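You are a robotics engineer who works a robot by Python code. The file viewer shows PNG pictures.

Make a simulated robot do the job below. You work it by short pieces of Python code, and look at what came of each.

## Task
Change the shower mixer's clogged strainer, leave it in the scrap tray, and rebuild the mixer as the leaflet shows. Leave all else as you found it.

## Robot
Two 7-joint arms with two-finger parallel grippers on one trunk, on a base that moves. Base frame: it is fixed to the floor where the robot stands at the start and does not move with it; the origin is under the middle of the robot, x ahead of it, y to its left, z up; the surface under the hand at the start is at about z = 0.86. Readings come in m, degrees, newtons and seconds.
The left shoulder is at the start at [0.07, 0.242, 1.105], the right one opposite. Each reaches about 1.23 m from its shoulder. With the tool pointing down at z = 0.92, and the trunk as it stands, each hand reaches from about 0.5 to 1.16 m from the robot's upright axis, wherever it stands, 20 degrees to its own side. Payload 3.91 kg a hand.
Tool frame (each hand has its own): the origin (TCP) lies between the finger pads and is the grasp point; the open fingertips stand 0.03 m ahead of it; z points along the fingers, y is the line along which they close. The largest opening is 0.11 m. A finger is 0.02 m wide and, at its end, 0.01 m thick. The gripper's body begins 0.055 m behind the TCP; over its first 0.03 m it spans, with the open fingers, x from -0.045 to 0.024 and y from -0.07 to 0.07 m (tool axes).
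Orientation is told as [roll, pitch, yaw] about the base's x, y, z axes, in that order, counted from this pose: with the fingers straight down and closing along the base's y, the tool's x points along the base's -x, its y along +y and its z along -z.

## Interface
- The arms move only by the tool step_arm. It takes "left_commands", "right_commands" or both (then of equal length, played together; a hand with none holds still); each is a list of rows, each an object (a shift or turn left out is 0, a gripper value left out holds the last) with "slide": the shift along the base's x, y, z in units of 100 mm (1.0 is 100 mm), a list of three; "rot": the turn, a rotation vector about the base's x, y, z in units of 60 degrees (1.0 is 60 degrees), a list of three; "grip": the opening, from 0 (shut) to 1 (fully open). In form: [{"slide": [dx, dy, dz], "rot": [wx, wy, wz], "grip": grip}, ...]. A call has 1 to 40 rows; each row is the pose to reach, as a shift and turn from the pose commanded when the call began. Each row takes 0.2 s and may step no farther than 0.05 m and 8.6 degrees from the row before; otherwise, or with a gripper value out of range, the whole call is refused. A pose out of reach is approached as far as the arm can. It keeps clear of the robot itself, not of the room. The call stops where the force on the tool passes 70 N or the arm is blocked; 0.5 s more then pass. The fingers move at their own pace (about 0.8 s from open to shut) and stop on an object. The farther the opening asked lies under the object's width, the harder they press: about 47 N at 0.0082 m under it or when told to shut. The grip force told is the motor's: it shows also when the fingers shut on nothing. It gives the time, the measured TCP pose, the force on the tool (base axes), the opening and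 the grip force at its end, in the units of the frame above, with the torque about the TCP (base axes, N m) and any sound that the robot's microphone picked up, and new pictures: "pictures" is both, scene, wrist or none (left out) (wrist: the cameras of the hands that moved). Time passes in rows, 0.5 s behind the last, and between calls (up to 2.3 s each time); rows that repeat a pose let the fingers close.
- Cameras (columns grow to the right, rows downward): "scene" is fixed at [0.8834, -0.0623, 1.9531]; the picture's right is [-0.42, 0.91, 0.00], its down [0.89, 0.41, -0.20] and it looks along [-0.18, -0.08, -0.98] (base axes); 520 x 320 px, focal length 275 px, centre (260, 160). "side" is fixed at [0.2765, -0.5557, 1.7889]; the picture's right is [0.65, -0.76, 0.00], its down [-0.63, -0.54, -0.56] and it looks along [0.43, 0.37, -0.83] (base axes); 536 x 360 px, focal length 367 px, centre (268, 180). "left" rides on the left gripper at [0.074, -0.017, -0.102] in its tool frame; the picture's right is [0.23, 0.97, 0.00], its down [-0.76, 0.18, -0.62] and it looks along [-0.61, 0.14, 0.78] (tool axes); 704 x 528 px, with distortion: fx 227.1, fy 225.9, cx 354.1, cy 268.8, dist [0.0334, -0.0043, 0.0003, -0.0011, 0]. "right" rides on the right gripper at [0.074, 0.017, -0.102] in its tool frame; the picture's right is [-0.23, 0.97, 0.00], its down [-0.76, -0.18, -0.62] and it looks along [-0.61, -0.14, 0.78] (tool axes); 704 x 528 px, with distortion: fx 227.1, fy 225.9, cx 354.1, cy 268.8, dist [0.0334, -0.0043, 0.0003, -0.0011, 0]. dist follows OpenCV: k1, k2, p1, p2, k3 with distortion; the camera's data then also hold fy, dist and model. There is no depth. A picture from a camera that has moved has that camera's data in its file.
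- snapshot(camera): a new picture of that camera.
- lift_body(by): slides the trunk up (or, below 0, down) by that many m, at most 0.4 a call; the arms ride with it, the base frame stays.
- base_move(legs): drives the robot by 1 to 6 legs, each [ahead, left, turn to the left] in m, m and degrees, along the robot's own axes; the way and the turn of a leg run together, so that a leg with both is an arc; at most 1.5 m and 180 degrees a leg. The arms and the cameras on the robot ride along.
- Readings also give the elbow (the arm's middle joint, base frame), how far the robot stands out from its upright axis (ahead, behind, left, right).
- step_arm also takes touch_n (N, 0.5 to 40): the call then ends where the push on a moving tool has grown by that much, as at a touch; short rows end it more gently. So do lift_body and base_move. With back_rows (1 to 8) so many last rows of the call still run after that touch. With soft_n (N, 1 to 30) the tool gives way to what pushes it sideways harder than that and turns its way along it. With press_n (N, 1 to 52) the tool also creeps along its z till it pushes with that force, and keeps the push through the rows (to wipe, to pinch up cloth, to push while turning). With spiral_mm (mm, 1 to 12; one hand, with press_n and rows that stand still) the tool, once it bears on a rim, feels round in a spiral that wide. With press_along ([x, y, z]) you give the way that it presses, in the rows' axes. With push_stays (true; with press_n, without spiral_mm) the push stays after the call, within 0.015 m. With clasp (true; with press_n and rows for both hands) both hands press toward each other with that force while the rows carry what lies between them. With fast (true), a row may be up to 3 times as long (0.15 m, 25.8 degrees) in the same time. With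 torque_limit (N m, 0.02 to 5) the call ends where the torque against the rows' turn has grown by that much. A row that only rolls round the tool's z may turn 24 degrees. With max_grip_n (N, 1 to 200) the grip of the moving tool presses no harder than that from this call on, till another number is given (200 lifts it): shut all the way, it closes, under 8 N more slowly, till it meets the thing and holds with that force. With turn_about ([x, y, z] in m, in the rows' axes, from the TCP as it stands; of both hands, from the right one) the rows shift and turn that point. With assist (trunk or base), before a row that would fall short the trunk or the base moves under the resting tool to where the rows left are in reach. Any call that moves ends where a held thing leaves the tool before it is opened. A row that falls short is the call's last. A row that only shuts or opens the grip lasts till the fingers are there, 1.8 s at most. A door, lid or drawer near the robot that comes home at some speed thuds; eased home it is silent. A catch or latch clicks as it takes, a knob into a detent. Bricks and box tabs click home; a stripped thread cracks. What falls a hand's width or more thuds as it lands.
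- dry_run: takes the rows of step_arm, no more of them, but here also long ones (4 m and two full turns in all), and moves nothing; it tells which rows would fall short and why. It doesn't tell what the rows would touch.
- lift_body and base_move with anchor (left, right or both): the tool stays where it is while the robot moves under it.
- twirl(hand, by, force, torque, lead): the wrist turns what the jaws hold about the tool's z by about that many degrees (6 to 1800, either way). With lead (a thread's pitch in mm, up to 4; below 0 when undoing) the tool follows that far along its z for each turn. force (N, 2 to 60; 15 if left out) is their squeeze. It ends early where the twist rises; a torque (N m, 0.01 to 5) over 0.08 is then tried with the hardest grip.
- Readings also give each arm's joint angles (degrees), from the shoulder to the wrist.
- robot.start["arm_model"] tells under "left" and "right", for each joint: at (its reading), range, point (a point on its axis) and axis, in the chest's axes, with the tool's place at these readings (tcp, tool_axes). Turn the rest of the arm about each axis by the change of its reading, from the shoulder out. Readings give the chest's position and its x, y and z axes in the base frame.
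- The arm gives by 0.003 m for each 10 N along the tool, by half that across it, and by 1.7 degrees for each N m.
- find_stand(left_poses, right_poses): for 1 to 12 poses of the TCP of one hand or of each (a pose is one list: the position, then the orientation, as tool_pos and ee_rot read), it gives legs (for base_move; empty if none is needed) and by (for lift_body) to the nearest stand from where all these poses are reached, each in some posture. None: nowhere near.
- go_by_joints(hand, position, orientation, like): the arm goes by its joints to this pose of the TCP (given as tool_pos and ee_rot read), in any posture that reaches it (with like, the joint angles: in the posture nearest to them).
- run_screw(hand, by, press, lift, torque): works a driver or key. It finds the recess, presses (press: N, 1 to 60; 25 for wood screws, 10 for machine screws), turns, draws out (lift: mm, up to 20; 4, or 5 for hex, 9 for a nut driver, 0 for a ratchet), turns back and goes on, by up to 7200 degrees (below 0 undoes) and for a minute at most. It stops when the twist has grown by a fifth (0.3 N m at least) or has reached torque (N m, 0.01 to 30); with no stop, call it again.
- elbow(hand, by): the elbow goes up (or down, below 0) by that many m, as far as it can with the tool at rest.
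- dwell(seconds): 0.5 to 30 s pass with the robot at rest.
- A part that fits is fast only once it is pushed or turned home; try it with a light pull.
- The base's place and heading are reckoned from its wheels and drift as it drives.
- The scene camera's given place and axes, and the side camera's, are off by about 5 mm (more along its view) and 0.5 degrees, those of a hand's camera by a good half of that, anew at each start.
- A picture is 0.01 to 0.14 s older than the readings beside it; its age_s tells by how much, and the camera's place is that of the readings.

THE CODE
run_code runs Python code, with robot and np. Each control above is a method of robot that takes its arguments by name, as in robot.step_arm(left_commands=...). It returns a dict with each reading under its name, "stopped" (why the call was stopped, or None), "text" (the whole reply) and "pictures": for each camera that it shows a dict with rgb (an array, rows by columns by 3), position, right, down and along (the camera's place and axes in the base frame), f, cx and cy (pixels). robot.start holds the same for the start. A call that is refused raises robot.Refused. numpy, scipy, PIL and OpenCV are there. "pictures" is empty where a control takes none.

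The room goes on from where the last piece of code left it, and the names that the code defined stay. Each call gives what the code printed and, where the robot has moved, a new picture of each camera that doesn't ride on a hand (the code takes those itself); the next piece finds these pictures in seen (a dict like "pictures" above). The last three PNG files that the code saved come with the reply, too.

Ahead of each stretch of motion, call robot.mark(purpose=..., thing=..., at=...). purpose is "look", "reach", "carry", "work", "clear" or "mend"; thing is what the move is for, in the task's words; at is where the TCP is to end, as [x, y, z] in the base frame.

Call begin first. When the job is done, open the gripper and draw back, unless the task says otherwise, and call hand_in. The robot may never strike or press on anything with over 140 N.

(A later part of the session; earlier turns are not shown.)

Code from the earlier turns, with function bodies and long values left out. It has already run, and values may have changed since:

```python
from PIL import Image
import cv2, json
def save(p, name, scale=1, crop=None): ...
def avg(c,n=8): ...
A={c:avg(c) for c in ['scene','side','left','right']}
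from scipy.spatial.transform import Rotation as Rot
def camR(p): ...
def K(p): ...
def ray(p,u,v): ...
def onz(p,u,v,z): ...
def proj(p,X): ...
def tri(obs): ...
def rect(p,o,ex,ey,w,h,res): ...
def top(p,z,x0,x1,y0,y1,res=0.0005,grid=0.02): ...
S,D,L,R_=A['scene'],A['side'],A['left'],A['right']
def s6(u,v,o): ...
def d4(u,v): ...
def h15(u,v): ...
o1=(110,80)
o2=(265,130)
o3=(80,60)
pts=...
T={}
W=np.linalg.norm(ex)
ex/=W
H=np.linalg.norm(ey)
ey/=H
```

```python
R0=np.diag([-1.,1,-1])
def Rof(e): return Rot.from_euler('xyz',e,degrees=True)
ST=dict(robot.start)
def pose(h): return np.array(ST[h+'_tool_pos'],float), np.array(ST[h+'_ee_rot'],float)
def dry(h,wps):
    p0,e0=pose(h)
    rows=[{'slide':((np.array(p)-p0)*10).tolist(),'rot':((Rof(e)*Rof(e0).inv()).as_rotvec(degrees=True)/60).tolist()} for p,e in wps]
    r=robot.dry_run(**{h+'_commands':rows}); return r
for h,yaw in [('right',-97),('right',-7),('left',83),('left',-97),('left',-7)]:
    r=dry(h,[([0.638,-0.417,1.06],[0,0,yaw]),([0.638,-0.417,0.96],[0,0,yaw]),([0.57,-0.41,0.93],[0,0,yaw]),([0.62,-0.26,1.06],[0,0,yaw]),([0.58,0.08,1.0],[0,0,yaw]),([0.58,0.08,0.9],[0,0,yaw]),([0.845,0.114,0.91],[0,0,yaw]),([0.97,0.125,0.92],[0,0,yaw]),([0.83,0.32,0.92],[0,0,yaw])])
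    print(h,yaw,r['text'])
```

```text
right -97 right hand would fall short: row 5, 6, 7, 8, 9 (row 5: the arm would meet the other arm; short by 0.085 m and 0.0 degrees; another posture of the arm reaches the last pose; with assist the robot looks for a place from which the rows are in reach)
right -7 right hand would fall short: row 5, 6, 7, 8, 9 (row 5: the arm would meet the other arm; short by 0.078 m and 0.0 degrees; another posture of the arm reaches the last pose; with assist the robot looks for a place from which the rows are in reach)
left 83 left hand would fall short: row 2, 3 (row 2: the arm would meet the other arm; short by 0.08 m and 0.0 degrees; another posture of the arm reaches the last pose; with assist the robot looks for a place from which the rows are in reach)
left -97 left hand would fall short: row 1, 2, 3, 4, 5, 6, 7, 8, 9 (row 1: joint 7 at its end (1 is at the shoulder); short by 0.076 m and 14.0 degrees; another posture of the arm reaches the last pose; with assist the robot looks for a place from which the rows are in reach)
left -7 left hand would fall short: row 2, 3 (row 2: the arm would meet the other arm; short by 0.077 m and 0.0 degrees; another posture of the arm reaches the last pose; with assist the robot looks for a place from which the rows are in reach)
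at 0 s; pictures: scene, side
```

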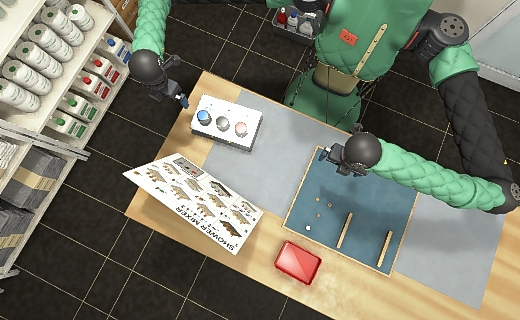

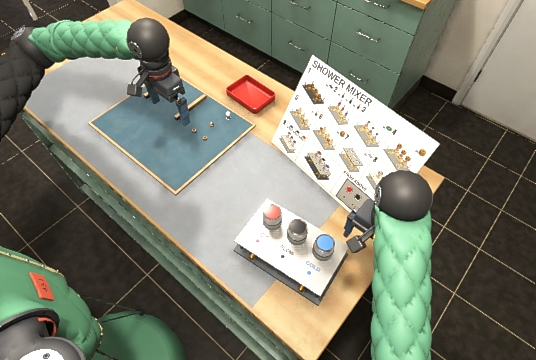

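```python
def toolR(e): return Rof(e).as_matrix()@R0
def tool2base(h,X,st=None):
    st=st or ST
    return np.array(st[h+'_tool_pos'])+np.asarray(X)@toolR(st[h+'_ee_rot']).T
def view(p,crop,scale,pts=None,curves=None,gain=1.0,gamma=1.0):
    x0,y0,x1,y1=crop
    im=np.array(Image.fromarray(p['rgb']).crop(crop).resize((int((x1-x0)*scale),int((y1-y0)*scale)),Image.BICUBIC))
    if gain!=1 or gamma!=1: im=np.clip(255*(im/255.*gain)**gamma,0,255).astype(np.uint8)
    f=lambda uv:((np.asarray(uv)-[x0,y0]+.5)*scale-.5)
    for X in (pts if pts is not None else []):
        q=f(proj(p,X)); cv2.circle(im,(int(round(q[0])),int(round(q[1]))),3,(255,0,255),1)
    for C in (curves or []):
        q=f(proj(p,C)); 
        for a in q: 
            if abs(a).max()<1e4: cv2.circle(im,(int(round(a[0])),int(round(a[1]))),1,(0,255,0),-1)
    return im
out=[]
for h,p in (('left',L),('right',R_)):
    g=ST[h+'_finger_gap']/2
    tips=[tool2base(h,[sx*0.01,sy*(g+t),0.03]) for sx in(1,-1) for sy in(1,-1) for t in (0,0.01)]
    for sy in (-1,1):
        c=proj(p,tool2base(h,[0,sy*g,0.02])).astype(int)
        crop=(c[0]-35,c[1]-35,c[0]+35,c[1]+35); print(h,crop)
        out.append(view(p,crop,8,tips,gain=1.5,gamma=0.7))
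save(np.vstack([np.hstack(out[:2]),np.hstack(out[2:])]),'a.png')
for h,p in (('left',L),('right',R_)):
    Rt=toolR(ST[h+'_ee_rot']); print((p['position']-np.array(ST[h+'_tool_pos']))@Rt, camR(p)@Rt)
```

```text
left (np.int64(229), np.int64(190), np.int64(299), np.int64(260))
left (np.int64(401), np.int64(223), np.int64(471), np.int64(293))
right (np.int64(239), np.int64(222), np.int64(309), np.int64(292))
right (np.int64(410), np.int64(187), np.int64(480), np.int64(257))
[ 0.074  -0.0176 -0.1014] [[ 0.2243  0.9745  0.0015]
 [-0.7617  0.1763 -0.6234]
 [-0.6079  0.1387  0.7818]]
[ 0.0733  0.0165 -0.1026] [[-0.2298  0.9733  0.0002]
 [-0.7612 -0.1797 -0.6232]
 [-0.6066 -0.1434  0.7821]]
at 0 s; pictures: a.png
```

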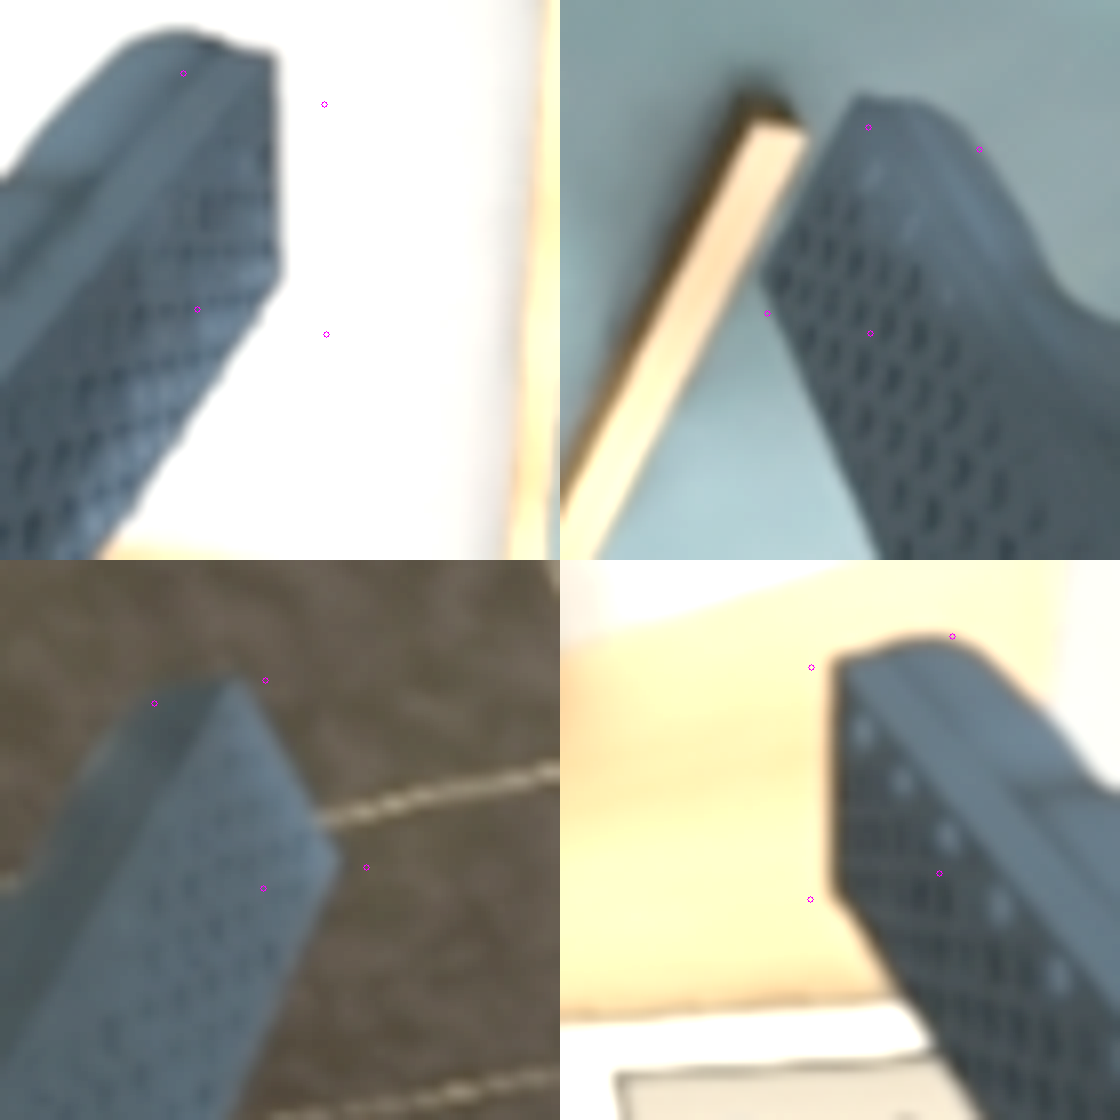

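```python
from scipy.spatial.transform import Slerp
CMD={h:[np.array(ST[h+'_tool_pos'],float),np.array([0.,0,0]),1.0] for h in('left','right')}
LOG=[]
def upd(r):
    for k,v in r.items():
        if k not in('pictures','text'): ST[k]=v
def brief(r,h='left'):
    print('t',r.get('time_s'),'stop:',r.get('stopped'),'| pos',r[h+'_tool_pos'],'rot',r[h+'_ee_rot'],'F',r[h+'_contact_force'],'T',r[h+'_ft_torque'],'gap',r[h+'_finger_gap'],'gf',r[h+'_finger_force'])
    known=('time_s','left_','right_','trunk','robot x','stands out','chest','at ')
    for l in r['text'].split('\n'):
        if l.strip() and not l.startswith(known): print('   >',l)
def plan(h,wps,v=0.04,w=7.5,blend=0.03,n=None):
    """wps: list of (pos, euler or None, grip or None). Returns list of (pos,Rot,grip) along a blended path."""
    p0,e0,g0=CMD[h]
    Ps=[np.array(p0)];Es=[np.array(e0,float)];Gs=[g0]
    for wp in wps:
        wp=list(wp)+[None]*(3-len(wp))
        Ps.append(np.array(wp[0],float));Es.append(Es[-1] if wp[1] is None else np.array(wp[1],float));Gs.append(Gs[-1] if wp[2] is None else wp[2])
    Q=np.hstack([np.array(Ps),np.array(Es),np.array(Gs)[:,None]])
    dense=[Q[0]]
    for i in range(1,len(Q)):
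        if i<len(Q)-1 and blend>0:
            a=np.linalg.norm(Q[i,:3]-Q[i-1,:3]);b=np.linalg.norm(Q[i+1,:3]-Q[i,:3])
            A_=Q[i]+(Q[i-1]-Q[i])*min(blend/max(a,1e-9),0.5);B_=Q[i]+(Q[i+1]-Q[i])*min(blend/max(b,1e-9),0.5)
            s=dense[-1]
            dense+= [s+(A_-s)*t for t in np.linspace(0,1,41)[1:]]
            dense+= [(1-t)**2*A_+2*t*(1-t)*Q[i]+t*t*B_ for t in np.linspace(0,1,21)[1:]]
        else:
            s=dense[-1]; dense+=[s+(Q[i]-s)*t for t in np.linspace(0,1,41)[1:]]
    dense=np.array(dense); d=np.diff(dense,axis=0)
    rr=Rof(dense[:,3:6]); ang=np.degrees((rr[1:]*rr[:-1].inv()).magnitude())
    c=np.concatenate([[0],np.cumsum(np.maximum(np.linalg.norm(d[:,:3],axis=1)/v,ang/w)+1e-9)])
    Lc=c[-1]
    N=max(1,int(np.ceil(Lc+ (1.6 if Lc>1.5 else 0))))
    if n: N=max(N,n)
    wt=np.ones(N)
    if N>=4: wt[0]=0.5; wt[-1]=0.3; wt[-2]=0.7
    elif N>=2: wt[-1]=0.6
    s=np.cumsum(wt)/wt.sum()*Lc
    return [np.array([np.interp(x,c,dense[:,k]) for k in range(7)]) for x in s]
def rows_of(h,qs):
    p0,e0,g0=CMD[h]
    return [{'slide':((q[:3]-p0)*10).tolist(),'rot':((Rof(q[3:6])*Rof(e0).inv()).as_rotvec(degrees=True)/60).tolist(),'grip':float(np.clip(q[6],0,1))} for q in qs]
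def run(qs,**kw):
    """qs: dict hand->list of q"""
    r=robot.step_arm(**{h+'_commands':rows_of(h,q) for h,q in qs.items()},**kw)
    upd(r)
    for h,q in qs.items():
        CMD[h]=[q[-1][:3].copy(),q[-1][3:6].copy(),float(q[-1][6])]
        if r['stopped'] or kw.get('press_n') or kw.get('soft_n'):
            CMD[h][0]=np.array(r[h+'_tool_pos'],float)
        brief(r,h)
    LOG.append({k:v for k,v in r.items() if k!='pictures'})
    return r
def go(wps,h='left',v=0.04,w=7.5,blend=0.03,hold=0,**kw):
    q=plan(h,wps,v,w,blend); q=q+[q[-1]]*hold
    return run({h:q},**kw)
PIC={}
def shot(name,c='left',n=4):
    p=avg(c,n); p['st']={k:ST[k] for k in ST if k.endswith(('tool_pos','ee_rot','finger_gap'))}; p['cam']=c; PIC[name]=p; return p
for c in A: A[c]['cam']=c; A[c]['st']={k:ST[k] for k in ST if k.endswith(('tool_pos','ee_rot','finger_gap'))}; PIC[c+'0']=A[c]
ql=plan('left',[([0.622,-0.266,1.045],[0,0,83],0.7)])
qr=plan('right',[([0.57,-0.68,1.06],[20,0,5],1.0)],n=len(ql))
print(len(ql),len(qr))
print(robot.dry_run(left_commands=rows_of('left',ql),right_commands=rows_of('right',qr))['text'])
```

```text
13 13
every row is in reach
at 0 s; pictures: scene, side
```

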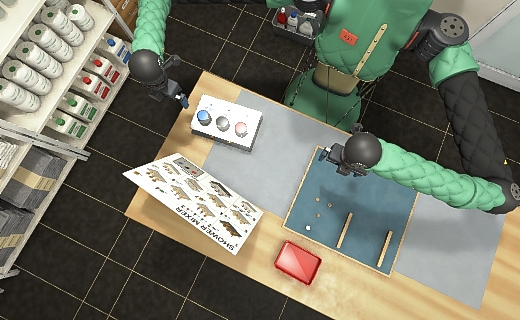

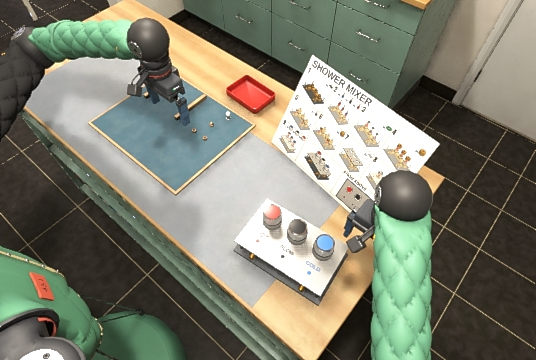

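```python
for u,v in [(132,62),(92,148),(5,268)]:
    print([onz(S,u,v,z) for z in (0,0.1)])
for u,v in [(335,342),(500,600)]:
    print('R',onz(R_,*h15(u,v),0.0))
for nm,(u,v) in dict(a=(201,69),b=(124,213)).items(): print('bench',onz(S,u,v,0.86))
save(S,'a.png',4,(0,0,220,320))
```

```text
[array([ 0.2322, -1.4672,  0.    ]), array([ 0.2656, -1.3953,  0.1   ])]
[array([ 0.956 , -1.3825, -0.    ]), array([ 0.9523, -1.3149,  0.1   ])]
[array([ 1.9106, -1.4707,  0.    ]), array([ 1.858 , -1.3986,  0.1   ])]
R [ 1.03   -1.3792  0.    ]
R [ 3.4201 -1.4282  0.    ]
bench [ 0.4217 -0.5594  0.86  ]
bench [ 1.0949 -0.549   0.86  ]
at 0 s; pictures: a.png
```

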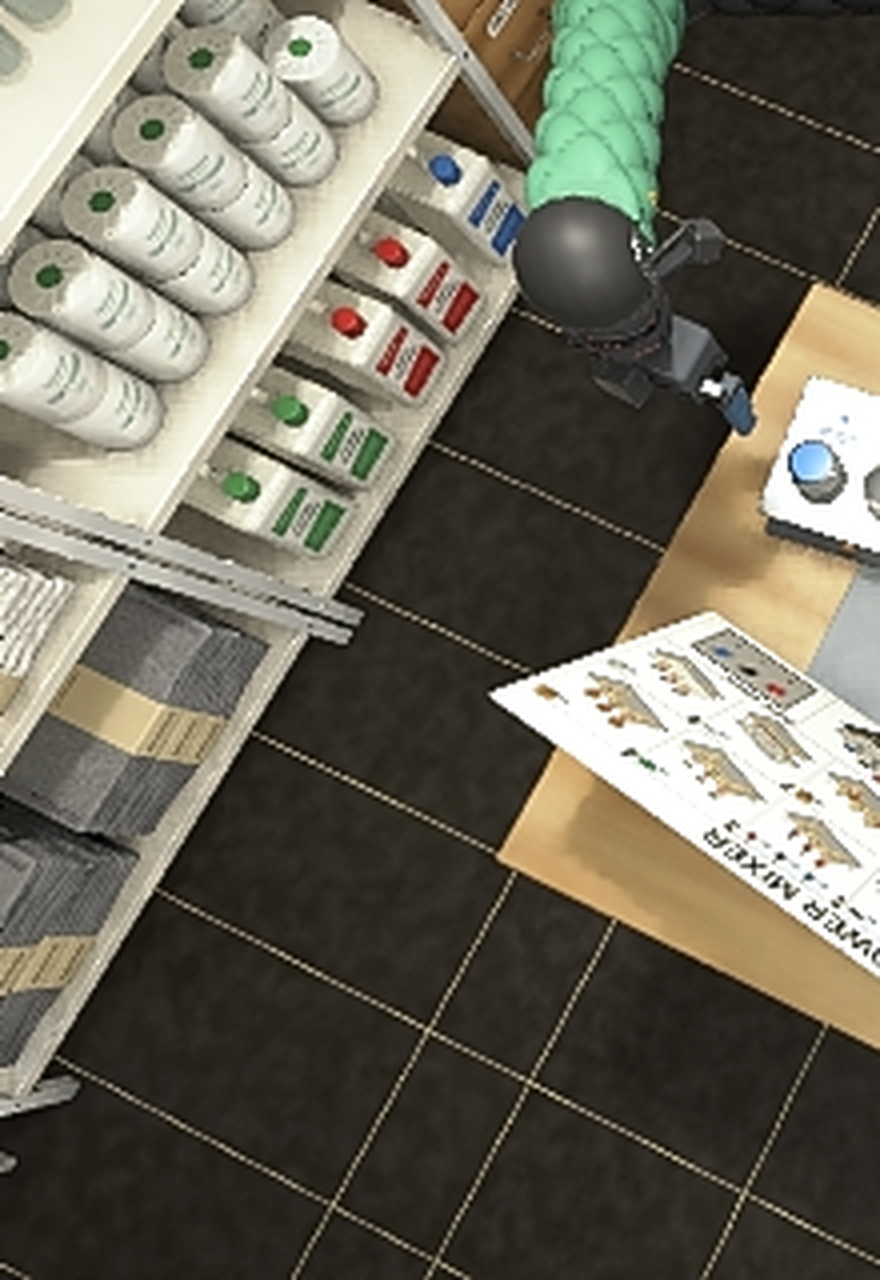

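```python
robot.mark(purpose='reach',thing='red knob of the mixer',at=[0.622,-0.266,1.045])
r=run({'left':ql,'right':qr})
print(r['left_joint angles'],r['right_joint angles'],r['chest position'])
p=shot('L1');q=shot('R1','right');s=shot('S1','scene');d=shot('D1','side')
save(p,'a.png',1.5);save(q,'b.png',1.5)
for h,pp in (('left',p),('right',q)):
    Rt=toolR(ST[h+'_ee_rot']); print((pp['position']-np.array(ST[h+'_tool_pos']))@Rt, camR(pp)@Rt)
```

```text
t 3.8 stop: None | pos [0.6218, -0.2664, 1.045] rot [0.3, 0.0, 83.1] F [-0.4, 0.7, 0.3] T [-0.01, -0.01, -0.01] gap 0.0771 gf 0.1
   > left joints allow a turn about the tool's z of: [160.0, -210.0]
   > right joints allow a turn about the tool's z of: [340.0, 0.0]
t 3.8 stop: None | pos [0.5697, -0.6771, 1.0618] rot [20.1, 0.0, 4.8] F [-0.4, -0.2, -0.3] T [-0.01, -0.01, 0.01] gap 0.1098 gf 0.1
   > left joints allow a turn about the tool's z of: [160.0, -210.0]
   > right joints allow a turn about the tool's z of: [340.0, 0.0]
[100.7, 3.7, -86.5, 96.1, -79.1, 92.7, -4.0] [62.0, 92.6, -47.5, 102.0, -65.8, 101.0, -170.3] [0.0091, -0.0071, 1.1047]
[ 0.0733 -0.0169 -0.1025] [[ 0.2275  0.9737  0.0009]
 [-0.7615  0.1785 -0.6231]
 [-0.607   0.1412  0.7821]]
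[ 0.0722  0.0162 -0.1022] [[-0.2246  0.9745  0.0022]
 [-0.7632 -0.1744 -0.6221]
 [-0.6058 -0.1414  0.7829]]
at 4 s; pictures: scene, side, a.png, b.png
```

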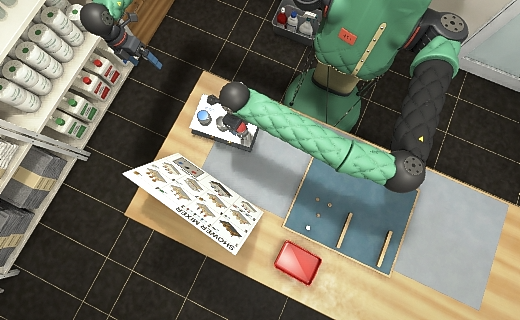

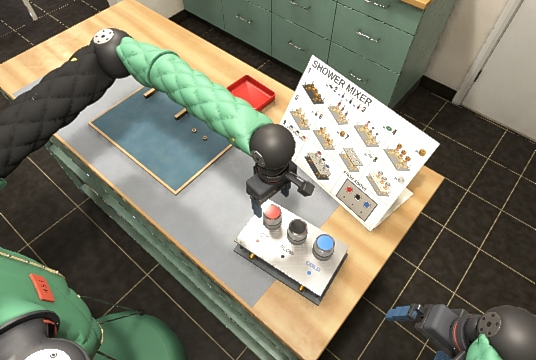

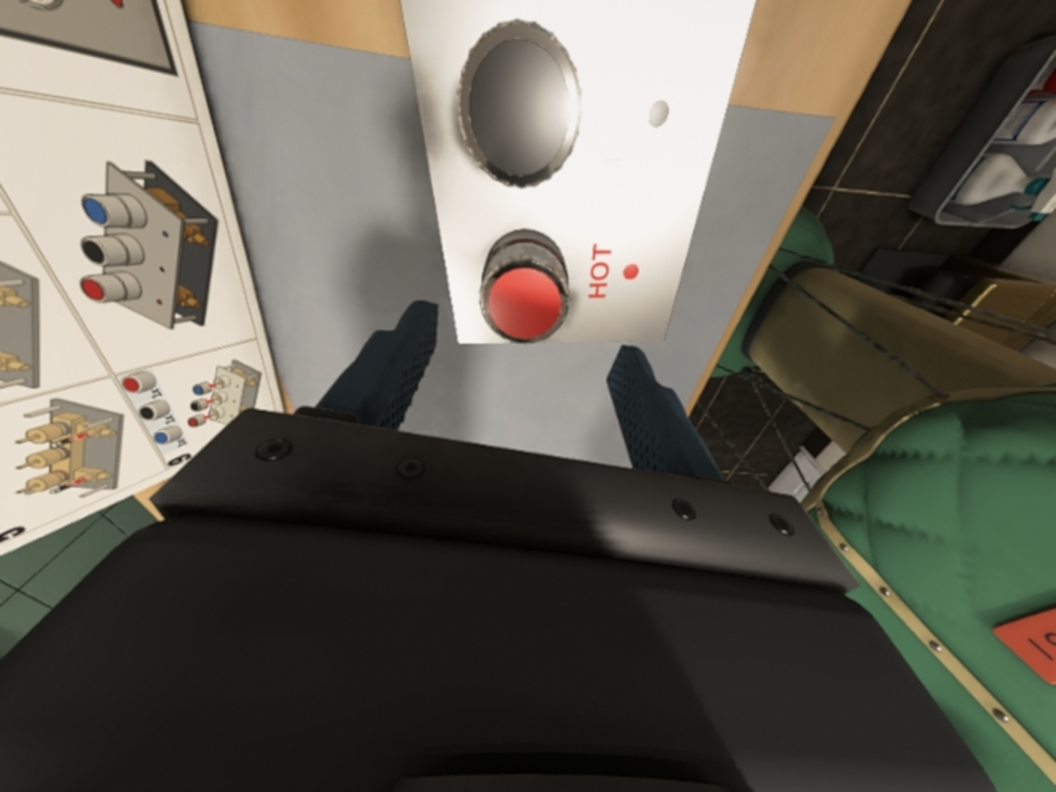

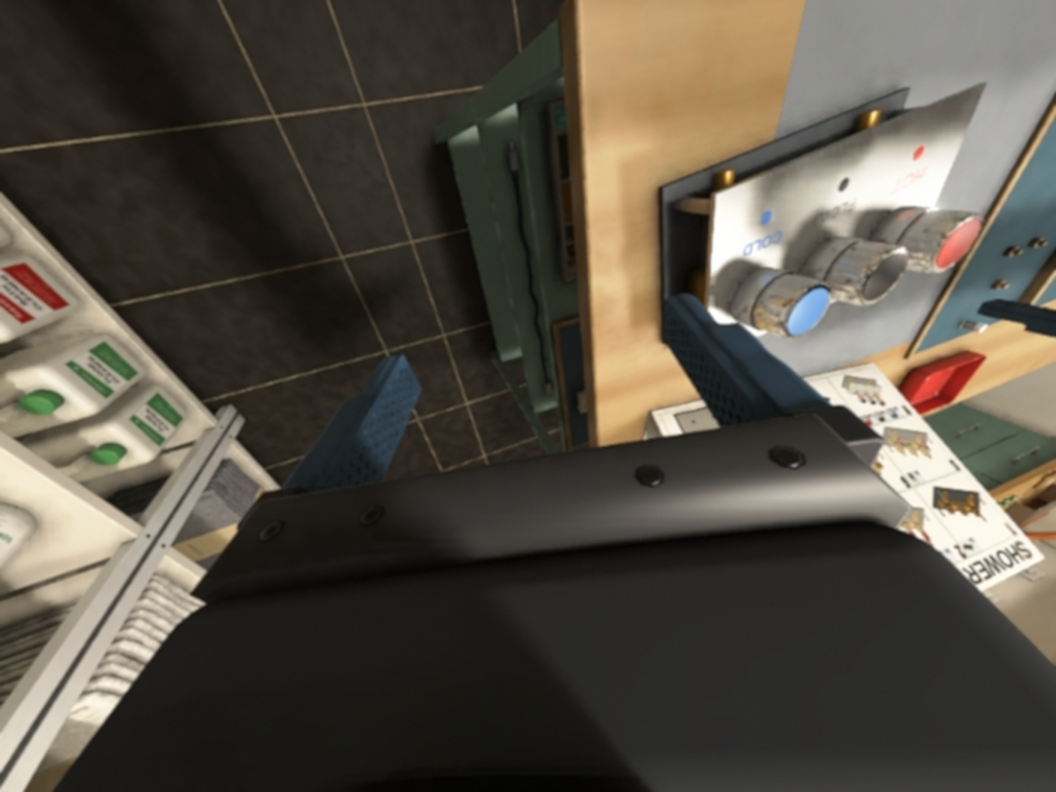

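```python
save(view(PIC['L1'],(260,0,520,280),4),'a.png')
save(view(PIC['R1'],(430,40,704,280),4),'b.png')
save(view(PIC['L1'],(0,0,210,380),3),'c.png')
print(ST['left_elbow'],ST['right_elbow'])
for i in range(3):
    r=robot.snapshot(camera='left'); print(r['pictures']['left']['position'], r.get('left_tool_pos'))
```

```text
[0.6016, 0.2396, 1.2062] [0.0827, -0.781, 1.1243]
[ 0.6303 -0.3413  1.1474] None
[ 0.6303 -0.3413  1.1474] None
[ 0.6303 -0.3413  1.1474] None
at 4 s; pictures: a.png, b.png, c.png
```

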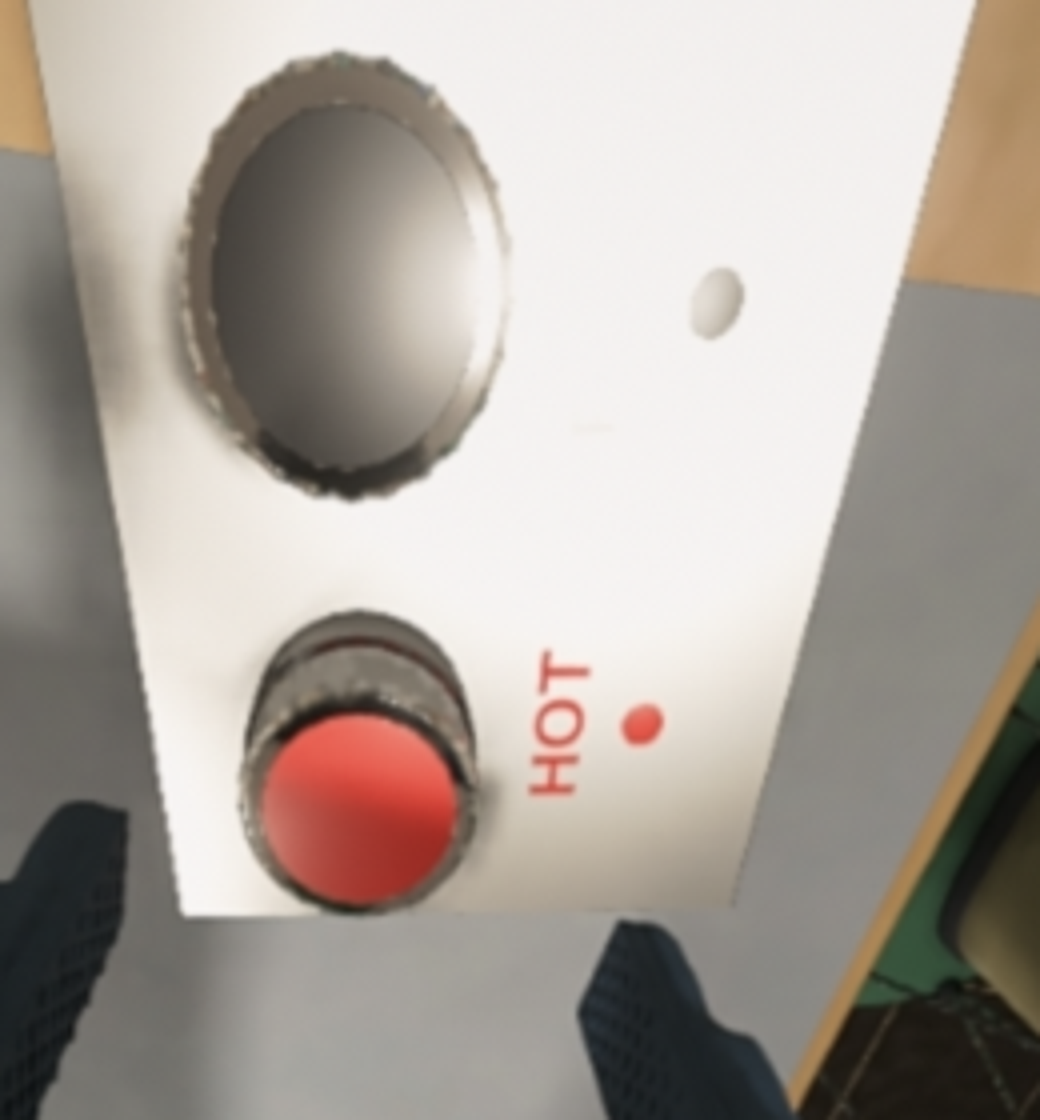

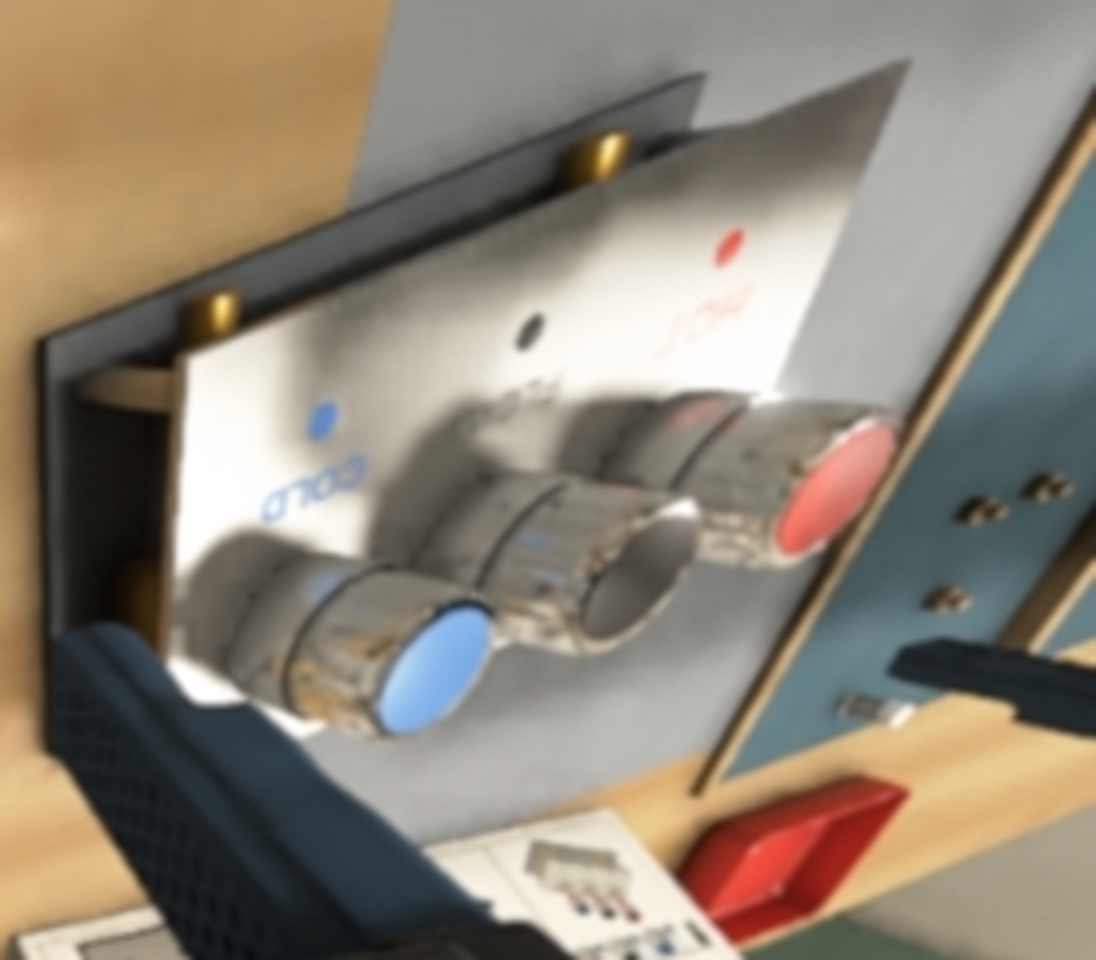

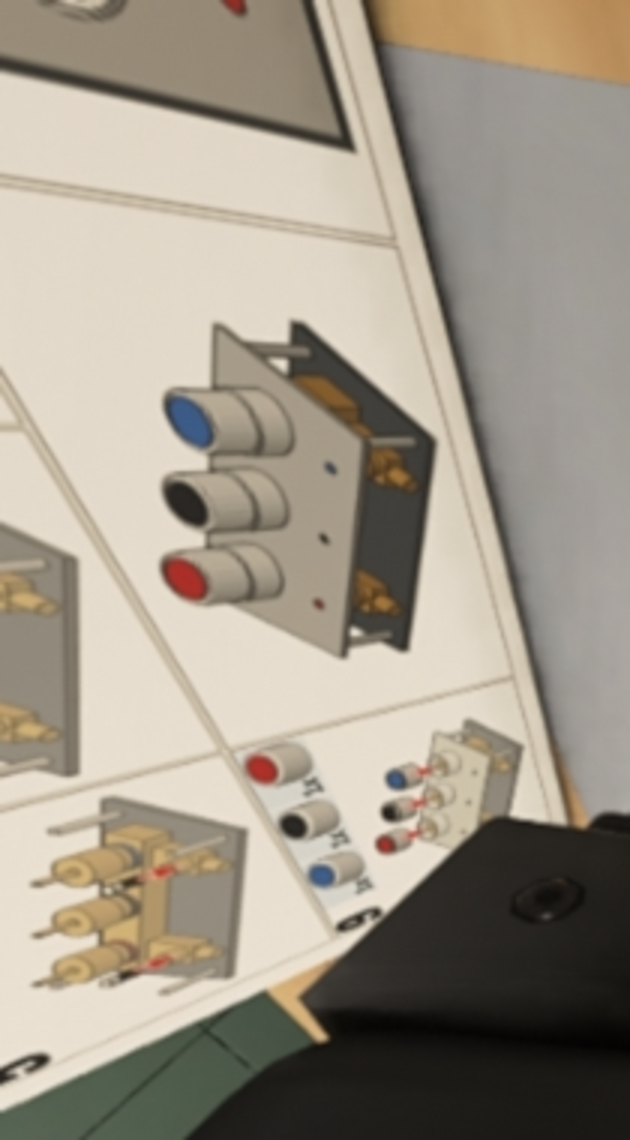

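```python
from scipy.optimize import least_squares
OBS=[]  # (pic, point, u, v, sigma)
def add(pic,o,sc,d,sig=0.5):
    for k,(U,V) in d.items(): OBS.append((pic,k,o[0]+(U+.5)/sc-.5,o[1]+(V+.5)/sc-.5,sig))
add('L1',(260,0),4,dict(dr=(642,724),dk=(717,302),pfl=(184,914),pnl=(733,908)))
add('R1',(430,40),4,dict(db=(322,420),dk=(529,331),dr=(729,247),pnr=(188,358),pnl=(910,60),bnr=(47,339),bnl=(706,75)))
add('R1',(430,40),4,dict(mfr=(699,792),lBL=(609,810),ns=(902,713),st1=(995,513),st2=(1062,489),st3=(959,602)),1.0)
add('right0',(350,0),4,dict(db=(361,176),pnr=(76,78),pfr=(231,795),pfl=(1347,413),bnr=(42,115),bfr=(192,748)))
add('right0',(390,220),4,dict(lBL=(1160,33),lBR=(32,103)),0.8)
add('left0',(0,0),5,dict(pfl=(250,610),bfl=(523,607)))
add('left0',(315,205),10,dict(st1=(333,205),st2=(632,263),st3=(408,503),ns=(231,775)))
add('left0',(0,0),1.5,dict(mnr=(463,39),mfr=(438,420),mnl=(984,198),r1n=(641,356),r2n=(772,382)),1.0)
add('side0',(225,190),8,dict(dr=(260,405),dk=(460,531),db=(673,662),pfl=(338,62),pnl=(72,411),pnr=(765,851),bnr=(748,920),bnl=(68,482)))
add('side0',(80,60),6,dict(ns=(887,320),st1=(749,463),st2=(684,417),st3=(789,380),mnr=(577,806),mfr=(1053,390),mnl=(48,375),r1n=(575,338),r2n=(390,210),r1f=(752,208),t1=(1048,295),t2=(880,178),t3=(1002,90),t4=(1170,205)),0.7)
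add('side0',(250,40),4,dict(lTL=(250,58),lTR=(760,415),lBL=(86,408)),0.7)
add('scene0',(110,80),6,dict(db=(607,149),dk=(713,182),dr=(824,214),pfr=(482,285),pnr=(560,83),pfl=(843,405),lTL=(752,1050),lTR=(73,562),lBL=(922,795),lBR=(407,436)),0.7)
add('scene0',(265,130),6,dict(ns=(258,586),st1=(315,415),st2=(388,449),st3=(319,512),mnr=(313,91),mfr=(102,579),r1n=(516,497),r2n=(756,607),r1f=(440,707),t1=(133,662),t2=(343,778),t3=(262,935),t4=(54,805)),0.7)
# fingertip pad corners: (cam, gap, sx, sy, u, v)
TIP=[]
def addtip(cam,gap,o,sc,d):
    for (sx,sy),(U,V) in d.items(): TIP.append((cam,gap,sx,sy,o[0]+(U+.5)/sc-.5,o[1]+(V+.5)/sc-.5))
addtip('left',0.11,(229,190),8,{(1,-1):(277,52),(-1,-1):(283,277)})
addtip('left',0.11,(401,223),8,{(1,1):(860-560,92),(-1,1):(759-560,274)})
addtip('right',0.11,(239,222),8,{(1,-1):(237,676-560),(-1,-1):(343,859-560)})
addtip('right',0.11,(410,187),8,{(1,1):(833-560,660-560),(-1,1):(831-560,888-560)})
addtip('left',0.077,(260,0),4,{(1,-1):(128,812),(1,1):(621,920),(-1,1):(579,1015)})
MOUNT={'left':(np.array([0.074,-0.017,-0.102]),np.array([[0.2272,0.9738,0],[-0.7617,0.1777,-0.6230],[-0.6067,0.1416,0.7822]])),
       'right':(np.array([0.074,0.017,-0.102]),np.array([[-0.2272,0.9738,0],[-0.7617,-0.1777,-0.6230],[-0.6067,-0.1416,0.7822]]))}
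def corr(p,c):
    q=dict(p); Rc=camR(p); q['position']=np.array(p['position'])+Rc.T@c[:3]
    Rn=Rot.from_rotvec(c[3:6]).as_matrix()@Rc; q['right'],q['down'],q['along']=Rn; return q
def toolcam(cam,c):
    p=dict(PIC[cam+'0']); p['position']=MOUNT[cam][0]; p['right'],p['down'],p['along']=MOUNT[cam][1]; return corr(p,c)
CAMS=['scene','side','left','right']
def BA(extra=None,verbose=True):
    global CAL,PTS,PCOR,FG
    names=sorted({o[1] for o in OBS}); names=[n for n in names if sum(o[1]==n for o in OBS)>=2]
    pics=sorted({o[0] for o in OBS}); hp=[p for p in pics if PIC[p]['cam'] in('left','right')]
    X0=[tri([(PIC[o[0]],o[2],o[3]) for o in OBS if o[1]==n])[0] for n in names]
    x0=np.concatenate([np.zeros(24+6*len(hp)+3),np.ravel(X0)])
    byp={p:[o for o in OBS if o[0]==p and o[1] in names] for p in pics}
    def unpack(x):
        cal={c:x[6*i:6*i+6] for i,c in enumerate(CAMS)}
        pc={p:x[24+6*i:30+6*i] for i,p in enumerate(hp)}
        k=24+6*len(hp); return cal,pc,x[k:k+3],dict(zip(names,x[k+3:].reshape(-1,3)))
    def f(x):
        cal,pc,fg,P=unpack(x); res=[]
        for p in pics:
            q=corr(PIC[p],cal[PIC[p]['cam']]+pc.get(p,0))
            ob=byp[p]
            if not ob: continue
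            uv=proj(q,np.array([P[o[1]] for o in ob]))
            res.append(((uv-np.array([o[2:4] for o in ob]))/np.array([o[4] for o in ob])[:,None]).ravel())
        for cam,gap,sx,sy,u,v in TIP:
            res.append((proj(toolcam(cam,cal[cam]),[sx*(0.01+fg[2]),sy*(gap/2+fg[1]),0.03+fg[0]])-[u,v])/0.6)
        for c in CAMS:
            s=(0.005,0.005,0.008,.006,.006,.006) if c in('scene','side') else (0.003,0.003,0.004,.004,.004,.004)
            res.append(cal[c]/s)
        for p in hp: res.append(pc[p]/np.array([.0004]*3+[.0015]*3))
        res.append(fg/np.array([0.002,0.001,0.001]))
        if extra: res.append(np.ravel(extra(P)))
        return np.concatenate(res)
    s=least_squares(f,x0,loss='soft_l1',x_scale=0.001)
    CAL,PCOR,FG,PTS=unpack(s.x)
    if verbose:
        print('cost',s.cost,len(s.fun),'FG',FG)
        for c in CAMS: print(c,CAL[c][:3]*1000,np.degrees(CAL[c][3:]))
        for p in pics:
            q=C(p); print(p,{o[1]:np.round(proj(q,PTS[o[1]])-o[2:4],1).tolist() for o in byp[p] if np.abs(proj(q,PTS[o[1]])-o[2:4]).max()>0.9})
        print([np.round(proj(toolcam(cam,CAL[cam]),[sx*(0.01+FG[2]),sy*(gap/2+FG[1]),0.03+FG[0]])-[u,v],1).tolist() for cam,gap,sx,sy,u,v in TIP])
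def C(name):
    p=PIC[name]; return corr(p,CAL[p['cam']]+PCOR.get(name,0))
def flat(P):
    z=[P[k][2] for k in('pfl','pnl','pnr','pfr','db','dk','dr')]
    z2=[P[k][2] for k in('bnr','bnl')]; z3=[P[k][2] for k in('st1','st2','st3')];z4=[P[k][2] for k in('mnr','mfr','mnl')]
    return np.concatenate([(np.array(a)-np.mean(a))/0.0004 for a in(z,z2,z3,z4)])
BA(flat)
for k,v in PTS.items(): print(k,v)
```

```text
cost 19.66789393086886 252 FG [ 0.0002  0.0012 -0.0004]
scene [-0.3176  1.0678  1.1102] [0.0776 0.1816 0.4465]
side [-0.3805  0.8806  8.3774] [0.2749 0.1367 0.1499]
left [0.2621 2.5817 1.4238] [ 0.0892 -0.2298  0.0554]
right [-0.4898  1.3807  1.5092] [-0.0226 -0.1074  0.0934]
L1 {}
R1 {'lBL': [-1.0, -0.5]}
left0 {'r1n': [0.3, 1.0]}
right0 {}
scene0 {'pfr': [-1.2, 0.1]}
side0 {'r1n': [-0.2, 1.2]}
[[-0.0, -0.0], [-0.3, 0.5], [0.0, 0.2], [0.3, 0.3], [0.6, 0.1], [-0.3, 0.1], [0.0, 0.0], [-0.3, -0.2], [0.1, -0.2], [-0.0, -0.3], [-0.3, -0.5]]
bnl [ 0.5138 -0.2266  0.8685]
bnr [ 0.5453 -0.4837  0.8684]
db [ 0.5752 -0.4257  0.9245]
dk [ 0.5662 -0.3506  0.9245]
dr [ 0.5571 -0.2756  0.9245]
lBL [ 0.8652 -0.0595  0.8662]
lBR [ 0.7994 -0.4748  0.8651]
lTL [ 1.0129 -0.0817  1.1272]
lTR [ 0.9497 -0.4978  1.1245]
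mfr [0.8841 0.0279 0.8662]
mnl [0.5247 0.4624 0.8662]
mnr [0.5297 0.0235 0.8662]
ns [0.8446 0.1146 0.8944]
pfl [ 0.6674 -0.2125  0.9245]
pfr [ 0.6968 -0.461   0.9244]
pnl [ 0.5185 -0.2309  0.9243]
pnr [ 0.5491 -0.4792  0.9244]
r1f [0.8647 0.2468 0.8829]
r1n [0.7247 0.2418 0.8832]
r2n [0.7235 0.4041 0.8813]
st1 [0.7319 0.1088 0.881 ]
st2 [0.731  0.1585 0.881 ]
st3 [0.7861 0.1342 0.8809]
t1 [0.921  0.0635 0.8896]
t2 [0.9297 0.2073 0.8847]
t3 [1.0313 0.1992 0.8893]
t4 [1.0172 0.0545 0.8946]
at 4 s; pictures: none, as the robot has not moved
```

```python
def circ(c,r,n=60):
    t=np.linspace(0,2*np.pi,n,endpoint=False); return np.array(c)+np.stack([r*np.cos(t),r*np.sin(t),0*t],1)
def contour(p,f,thr,crop,up=4):
    x0,y0,x1,y1=crop
    im=cv2.resize(p['rgb'][y0:y1,x0:x1].astype(np.float32),None,fx=up,fy=up,interpolation=cv2.INTER_CUBIC)
    m=(f(im)>thr).astype(np.uint8)
    cs,_=cv2.findContours(m,cv2.RETR_EXTERNAL,cv2.CHAIN_APPROX_NONE)
    c=max(cs,key=cv2.contourArea)[:,0,:].astype(float)
    return (c+.5)/up-.5+[x0,y0]
def backz(p,uv,z):
    uv=np.asarray(uv,float).reshape(-1,1,2); d=p.get('dist')
    q=cv2.undistortPointsIter(uv,K(p),np.array(d if d is not None else np.zeros(5),float),None,None,(3,30,1e-9))[:,0]
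    r=np.c_[q,np.ones(len(q))]@camR(p); o=np.array(p['position']); return o+r*((z-o[2])/r[:,2])[:,None]
def fitc(p,uv,z,r=None):
    X=backz(p,uv,z)[:,:2]; c=X.mean(0)
    s=least_squares(lambda x:np.linalg.norm(X-x[:2],axis=1)-(x[2] if r is None else r),[*c,np.linalg.norm(X-c,axis=1).mean()],loss='cauchy',f_scale=0.0003)
    return s.x, np.median(abs(s.fun))
red=lambda im:im[...,0]-im[...,1]; blue=lambda im:im[...,2]-im[...,0]
cs={'L1 red':('L1',contour(PIC['L1'],red,45,(318,170,382,232))),
 'R1 red':('R1',contour(PIC['R1'],red,45,(618,140,660,184))),
 'D red':('side0',contour(PIC['side0'],red,30,(260,200,285,222))),
 'R0 blue':('right0',contour(PIC['right0'],blue,30,(438,112,500,178))),
 'R1 blue':('R1',contour(PIC['R1'],blue,35,(520,185,558,228))),
 'D blue':('side0',contour(PIC['side0'],blue,50,(312,230,338,255)))}
for z in (0.974,0.977,0.98):
    for k,(n,uv) in cs.items(): print(z,k,*fitc(C(n),uv,z))
```

```text
0.974 L1 red [ 0.624  -0.2666  0.0196] 9.224387111338161e-05
0.974 R1 red [ 0.6269 -0.2628  0.0208] 0.0004632898281632918
0.974 D red [ 0.6237 -0.2685  0.021 ] 0.0006532471673707345
0.974 R0 blue [ 0.6423 -0.4173  0.0193] 9.886660056741478e-05
0.974 R1 blue [ 0.6439 -0.4132  0.0194] 0.00029378599198554706
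0.974 D blue [ 0.6426 -0.4168  0.0189] 0.0001472234814479008
0.977 L1 red [ 0.6241 -0.2678  0.0193] 9.059842819225325e-05
0.977 R1 red [ 0.6249 -0.2698  0.0205] 0.0004562783285713013
0.977 D red [ 0.6225 -0.2696  0.0209] 0.0006509448211093581
0.977 R0 blue [ 0.6415 -0.4185  0.019 ] 9.7860020953194e-05
0.977 R1 blue [ 0.6416 -0.4178  0.0191] 0.0002876668332603728
0.977 D blue [ 0.6413 -0.4173  0.0188] 0.0001466177242791869
0.98 L1 red [ 0.6242 -0.269   0.0189] 8.895497835837221e-05
0.98 R1 red [ 0.6229 -0.2768  0.0201] 0.0004492631240857383
0.98 D red [ 0.6209 -0.2703  0.0211] 0.0007525300742489416
0.98 R0 blue [ 0.6407 -0.4197  0.0187] 9.68524688587935e-05
0.98 R1 blue [ 0.6394 -0.4224  0.0188] 0.00028386342525625954
0.98 D blue [ 0.6399 -0.4178  0.0188] 0.00014601200180018592
at 4 s; pictures: none, as the robot has not moved
```

```python
KN={'red':np.array([0.6238,-0.2678]),'black':np.array([0.6328,-0.3428]),'blue':np.array([0.6418,-0.4178])}
cv=[]
for k,c in KN.items():
    cv+=[circ([*c,0.975],0.023),circ([*c,0.948],0.024),circ([*c,0.9245],0.024)]
save(view(C('R1'),(470,120,670,240),6,curves=cv),'a.png')
save(view(C('right0'),(400,0,704,190),4,curves=cv),'b.png')
save(view(C('L1'),(290,0,400,240),5,curves=cv),'c.png')
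```

```text
at 4 s; pictures: a.png, b.png, c.png
```

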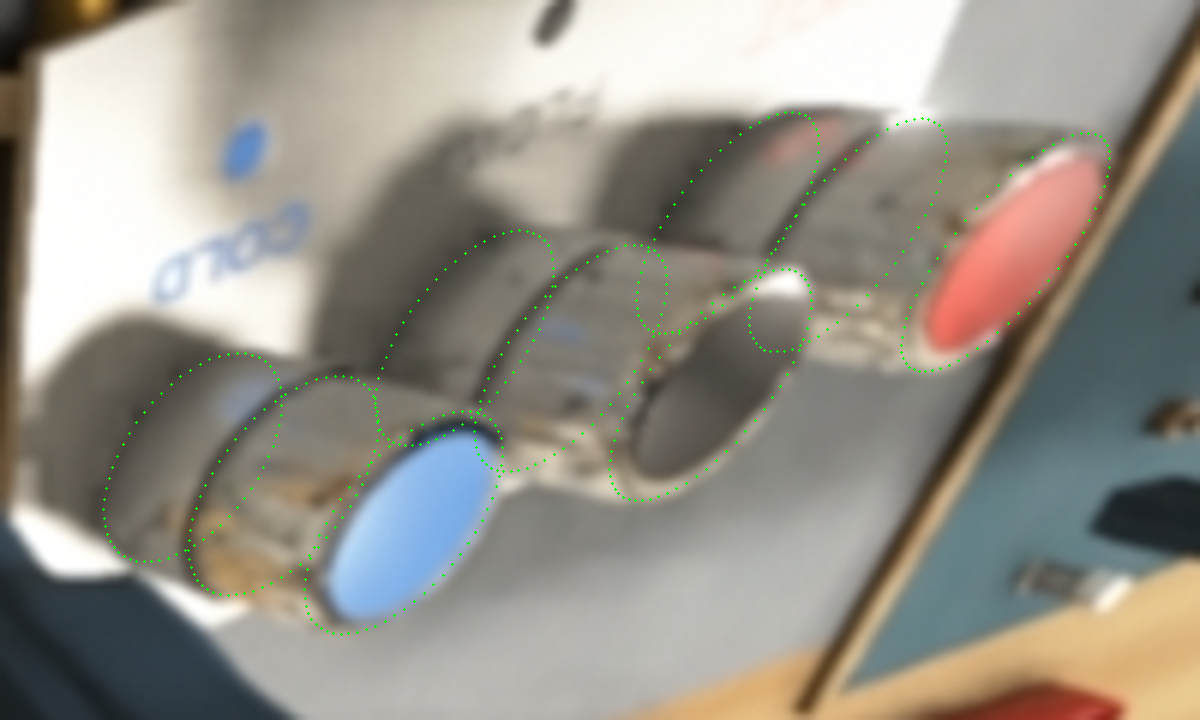

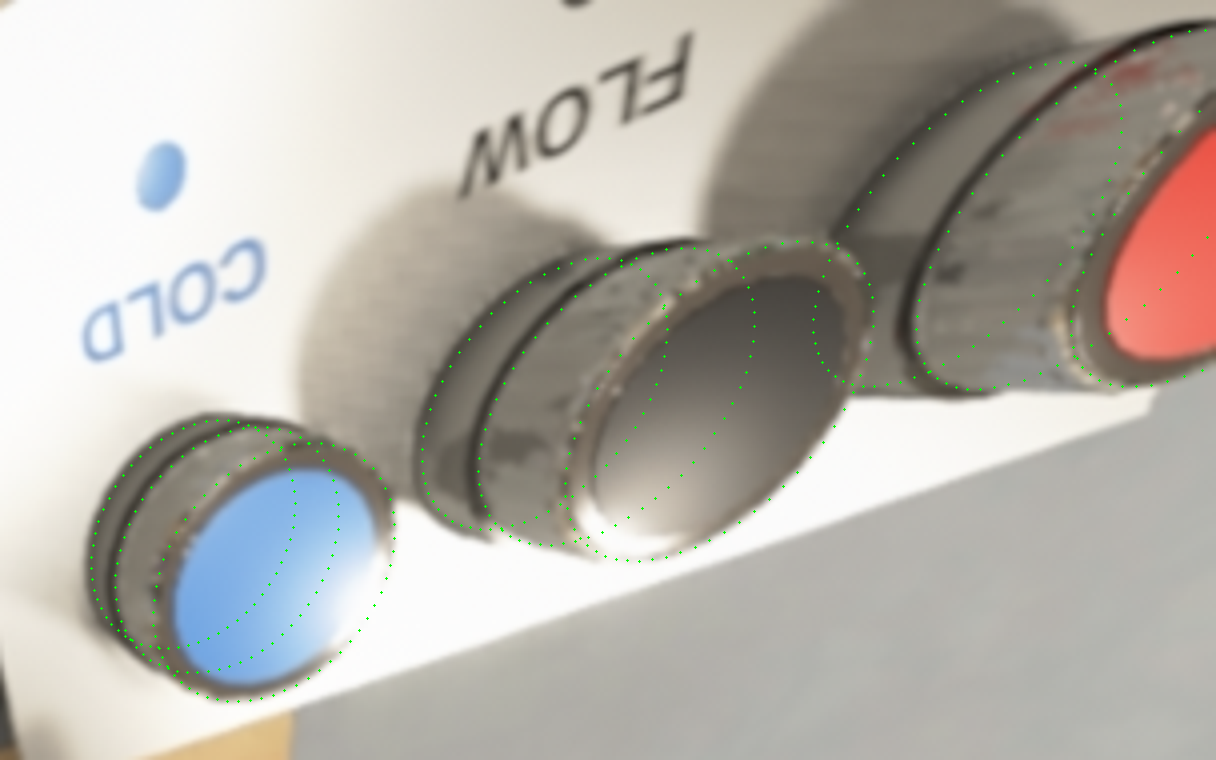

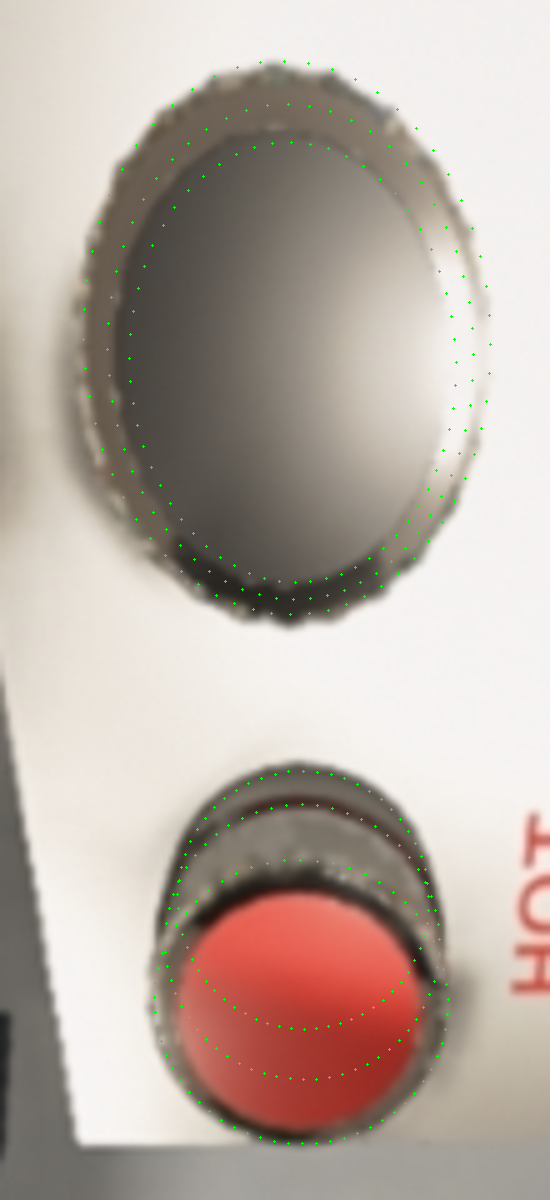

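```python
YAW=[0,0,97]
robot.mark(purpose='reach',thing='red knob',at=[*KN['red'],0.985])
r=go([([*KN['red'],1.015],YAW,0.6),([*KN['red'],0.985],YAW,0.6)],v=0.025,blend=0.01)
p=shot('L2')
uv=contour(p,red,45,(300,190,420,290))
print(fitc(C('L2'),uv,0.9768))
def tcp_from_cam(p):
    m,Rm=MOUNT[p['cam']]; Rt=camR(p).T@Rm; return np.array(p['position'])-Rt@m, Rot.from_matrix(Rt@R0).as_euler('xyz',degrees=True)
print(tcp_from_cam(p))
save(view(C('L2'),(220,60,500,320),4,curves=cv),'a.png')
```

```text
t 5.4 stop: None | pos [0.6218, -0.2662, 0.985] rot [-0.1, -0.1, 97.2] F [0.0, 0.2, 0.1] T [-0.03, 0.02, -0.01] gap 0.0662 gf 0.2
   > left joints allow a turn about the tool's z of: [180.0, -190.0]
(array([ 0.6238, -0.2679,  0.0186]), np.float64(0.00010228053336965547))
(array([ 0.6225, -0.2665,  0.9852]), array([ 0.0477, -0.0571, 97.2907]))
at 5 s; pictures: scene, side, a.png
```

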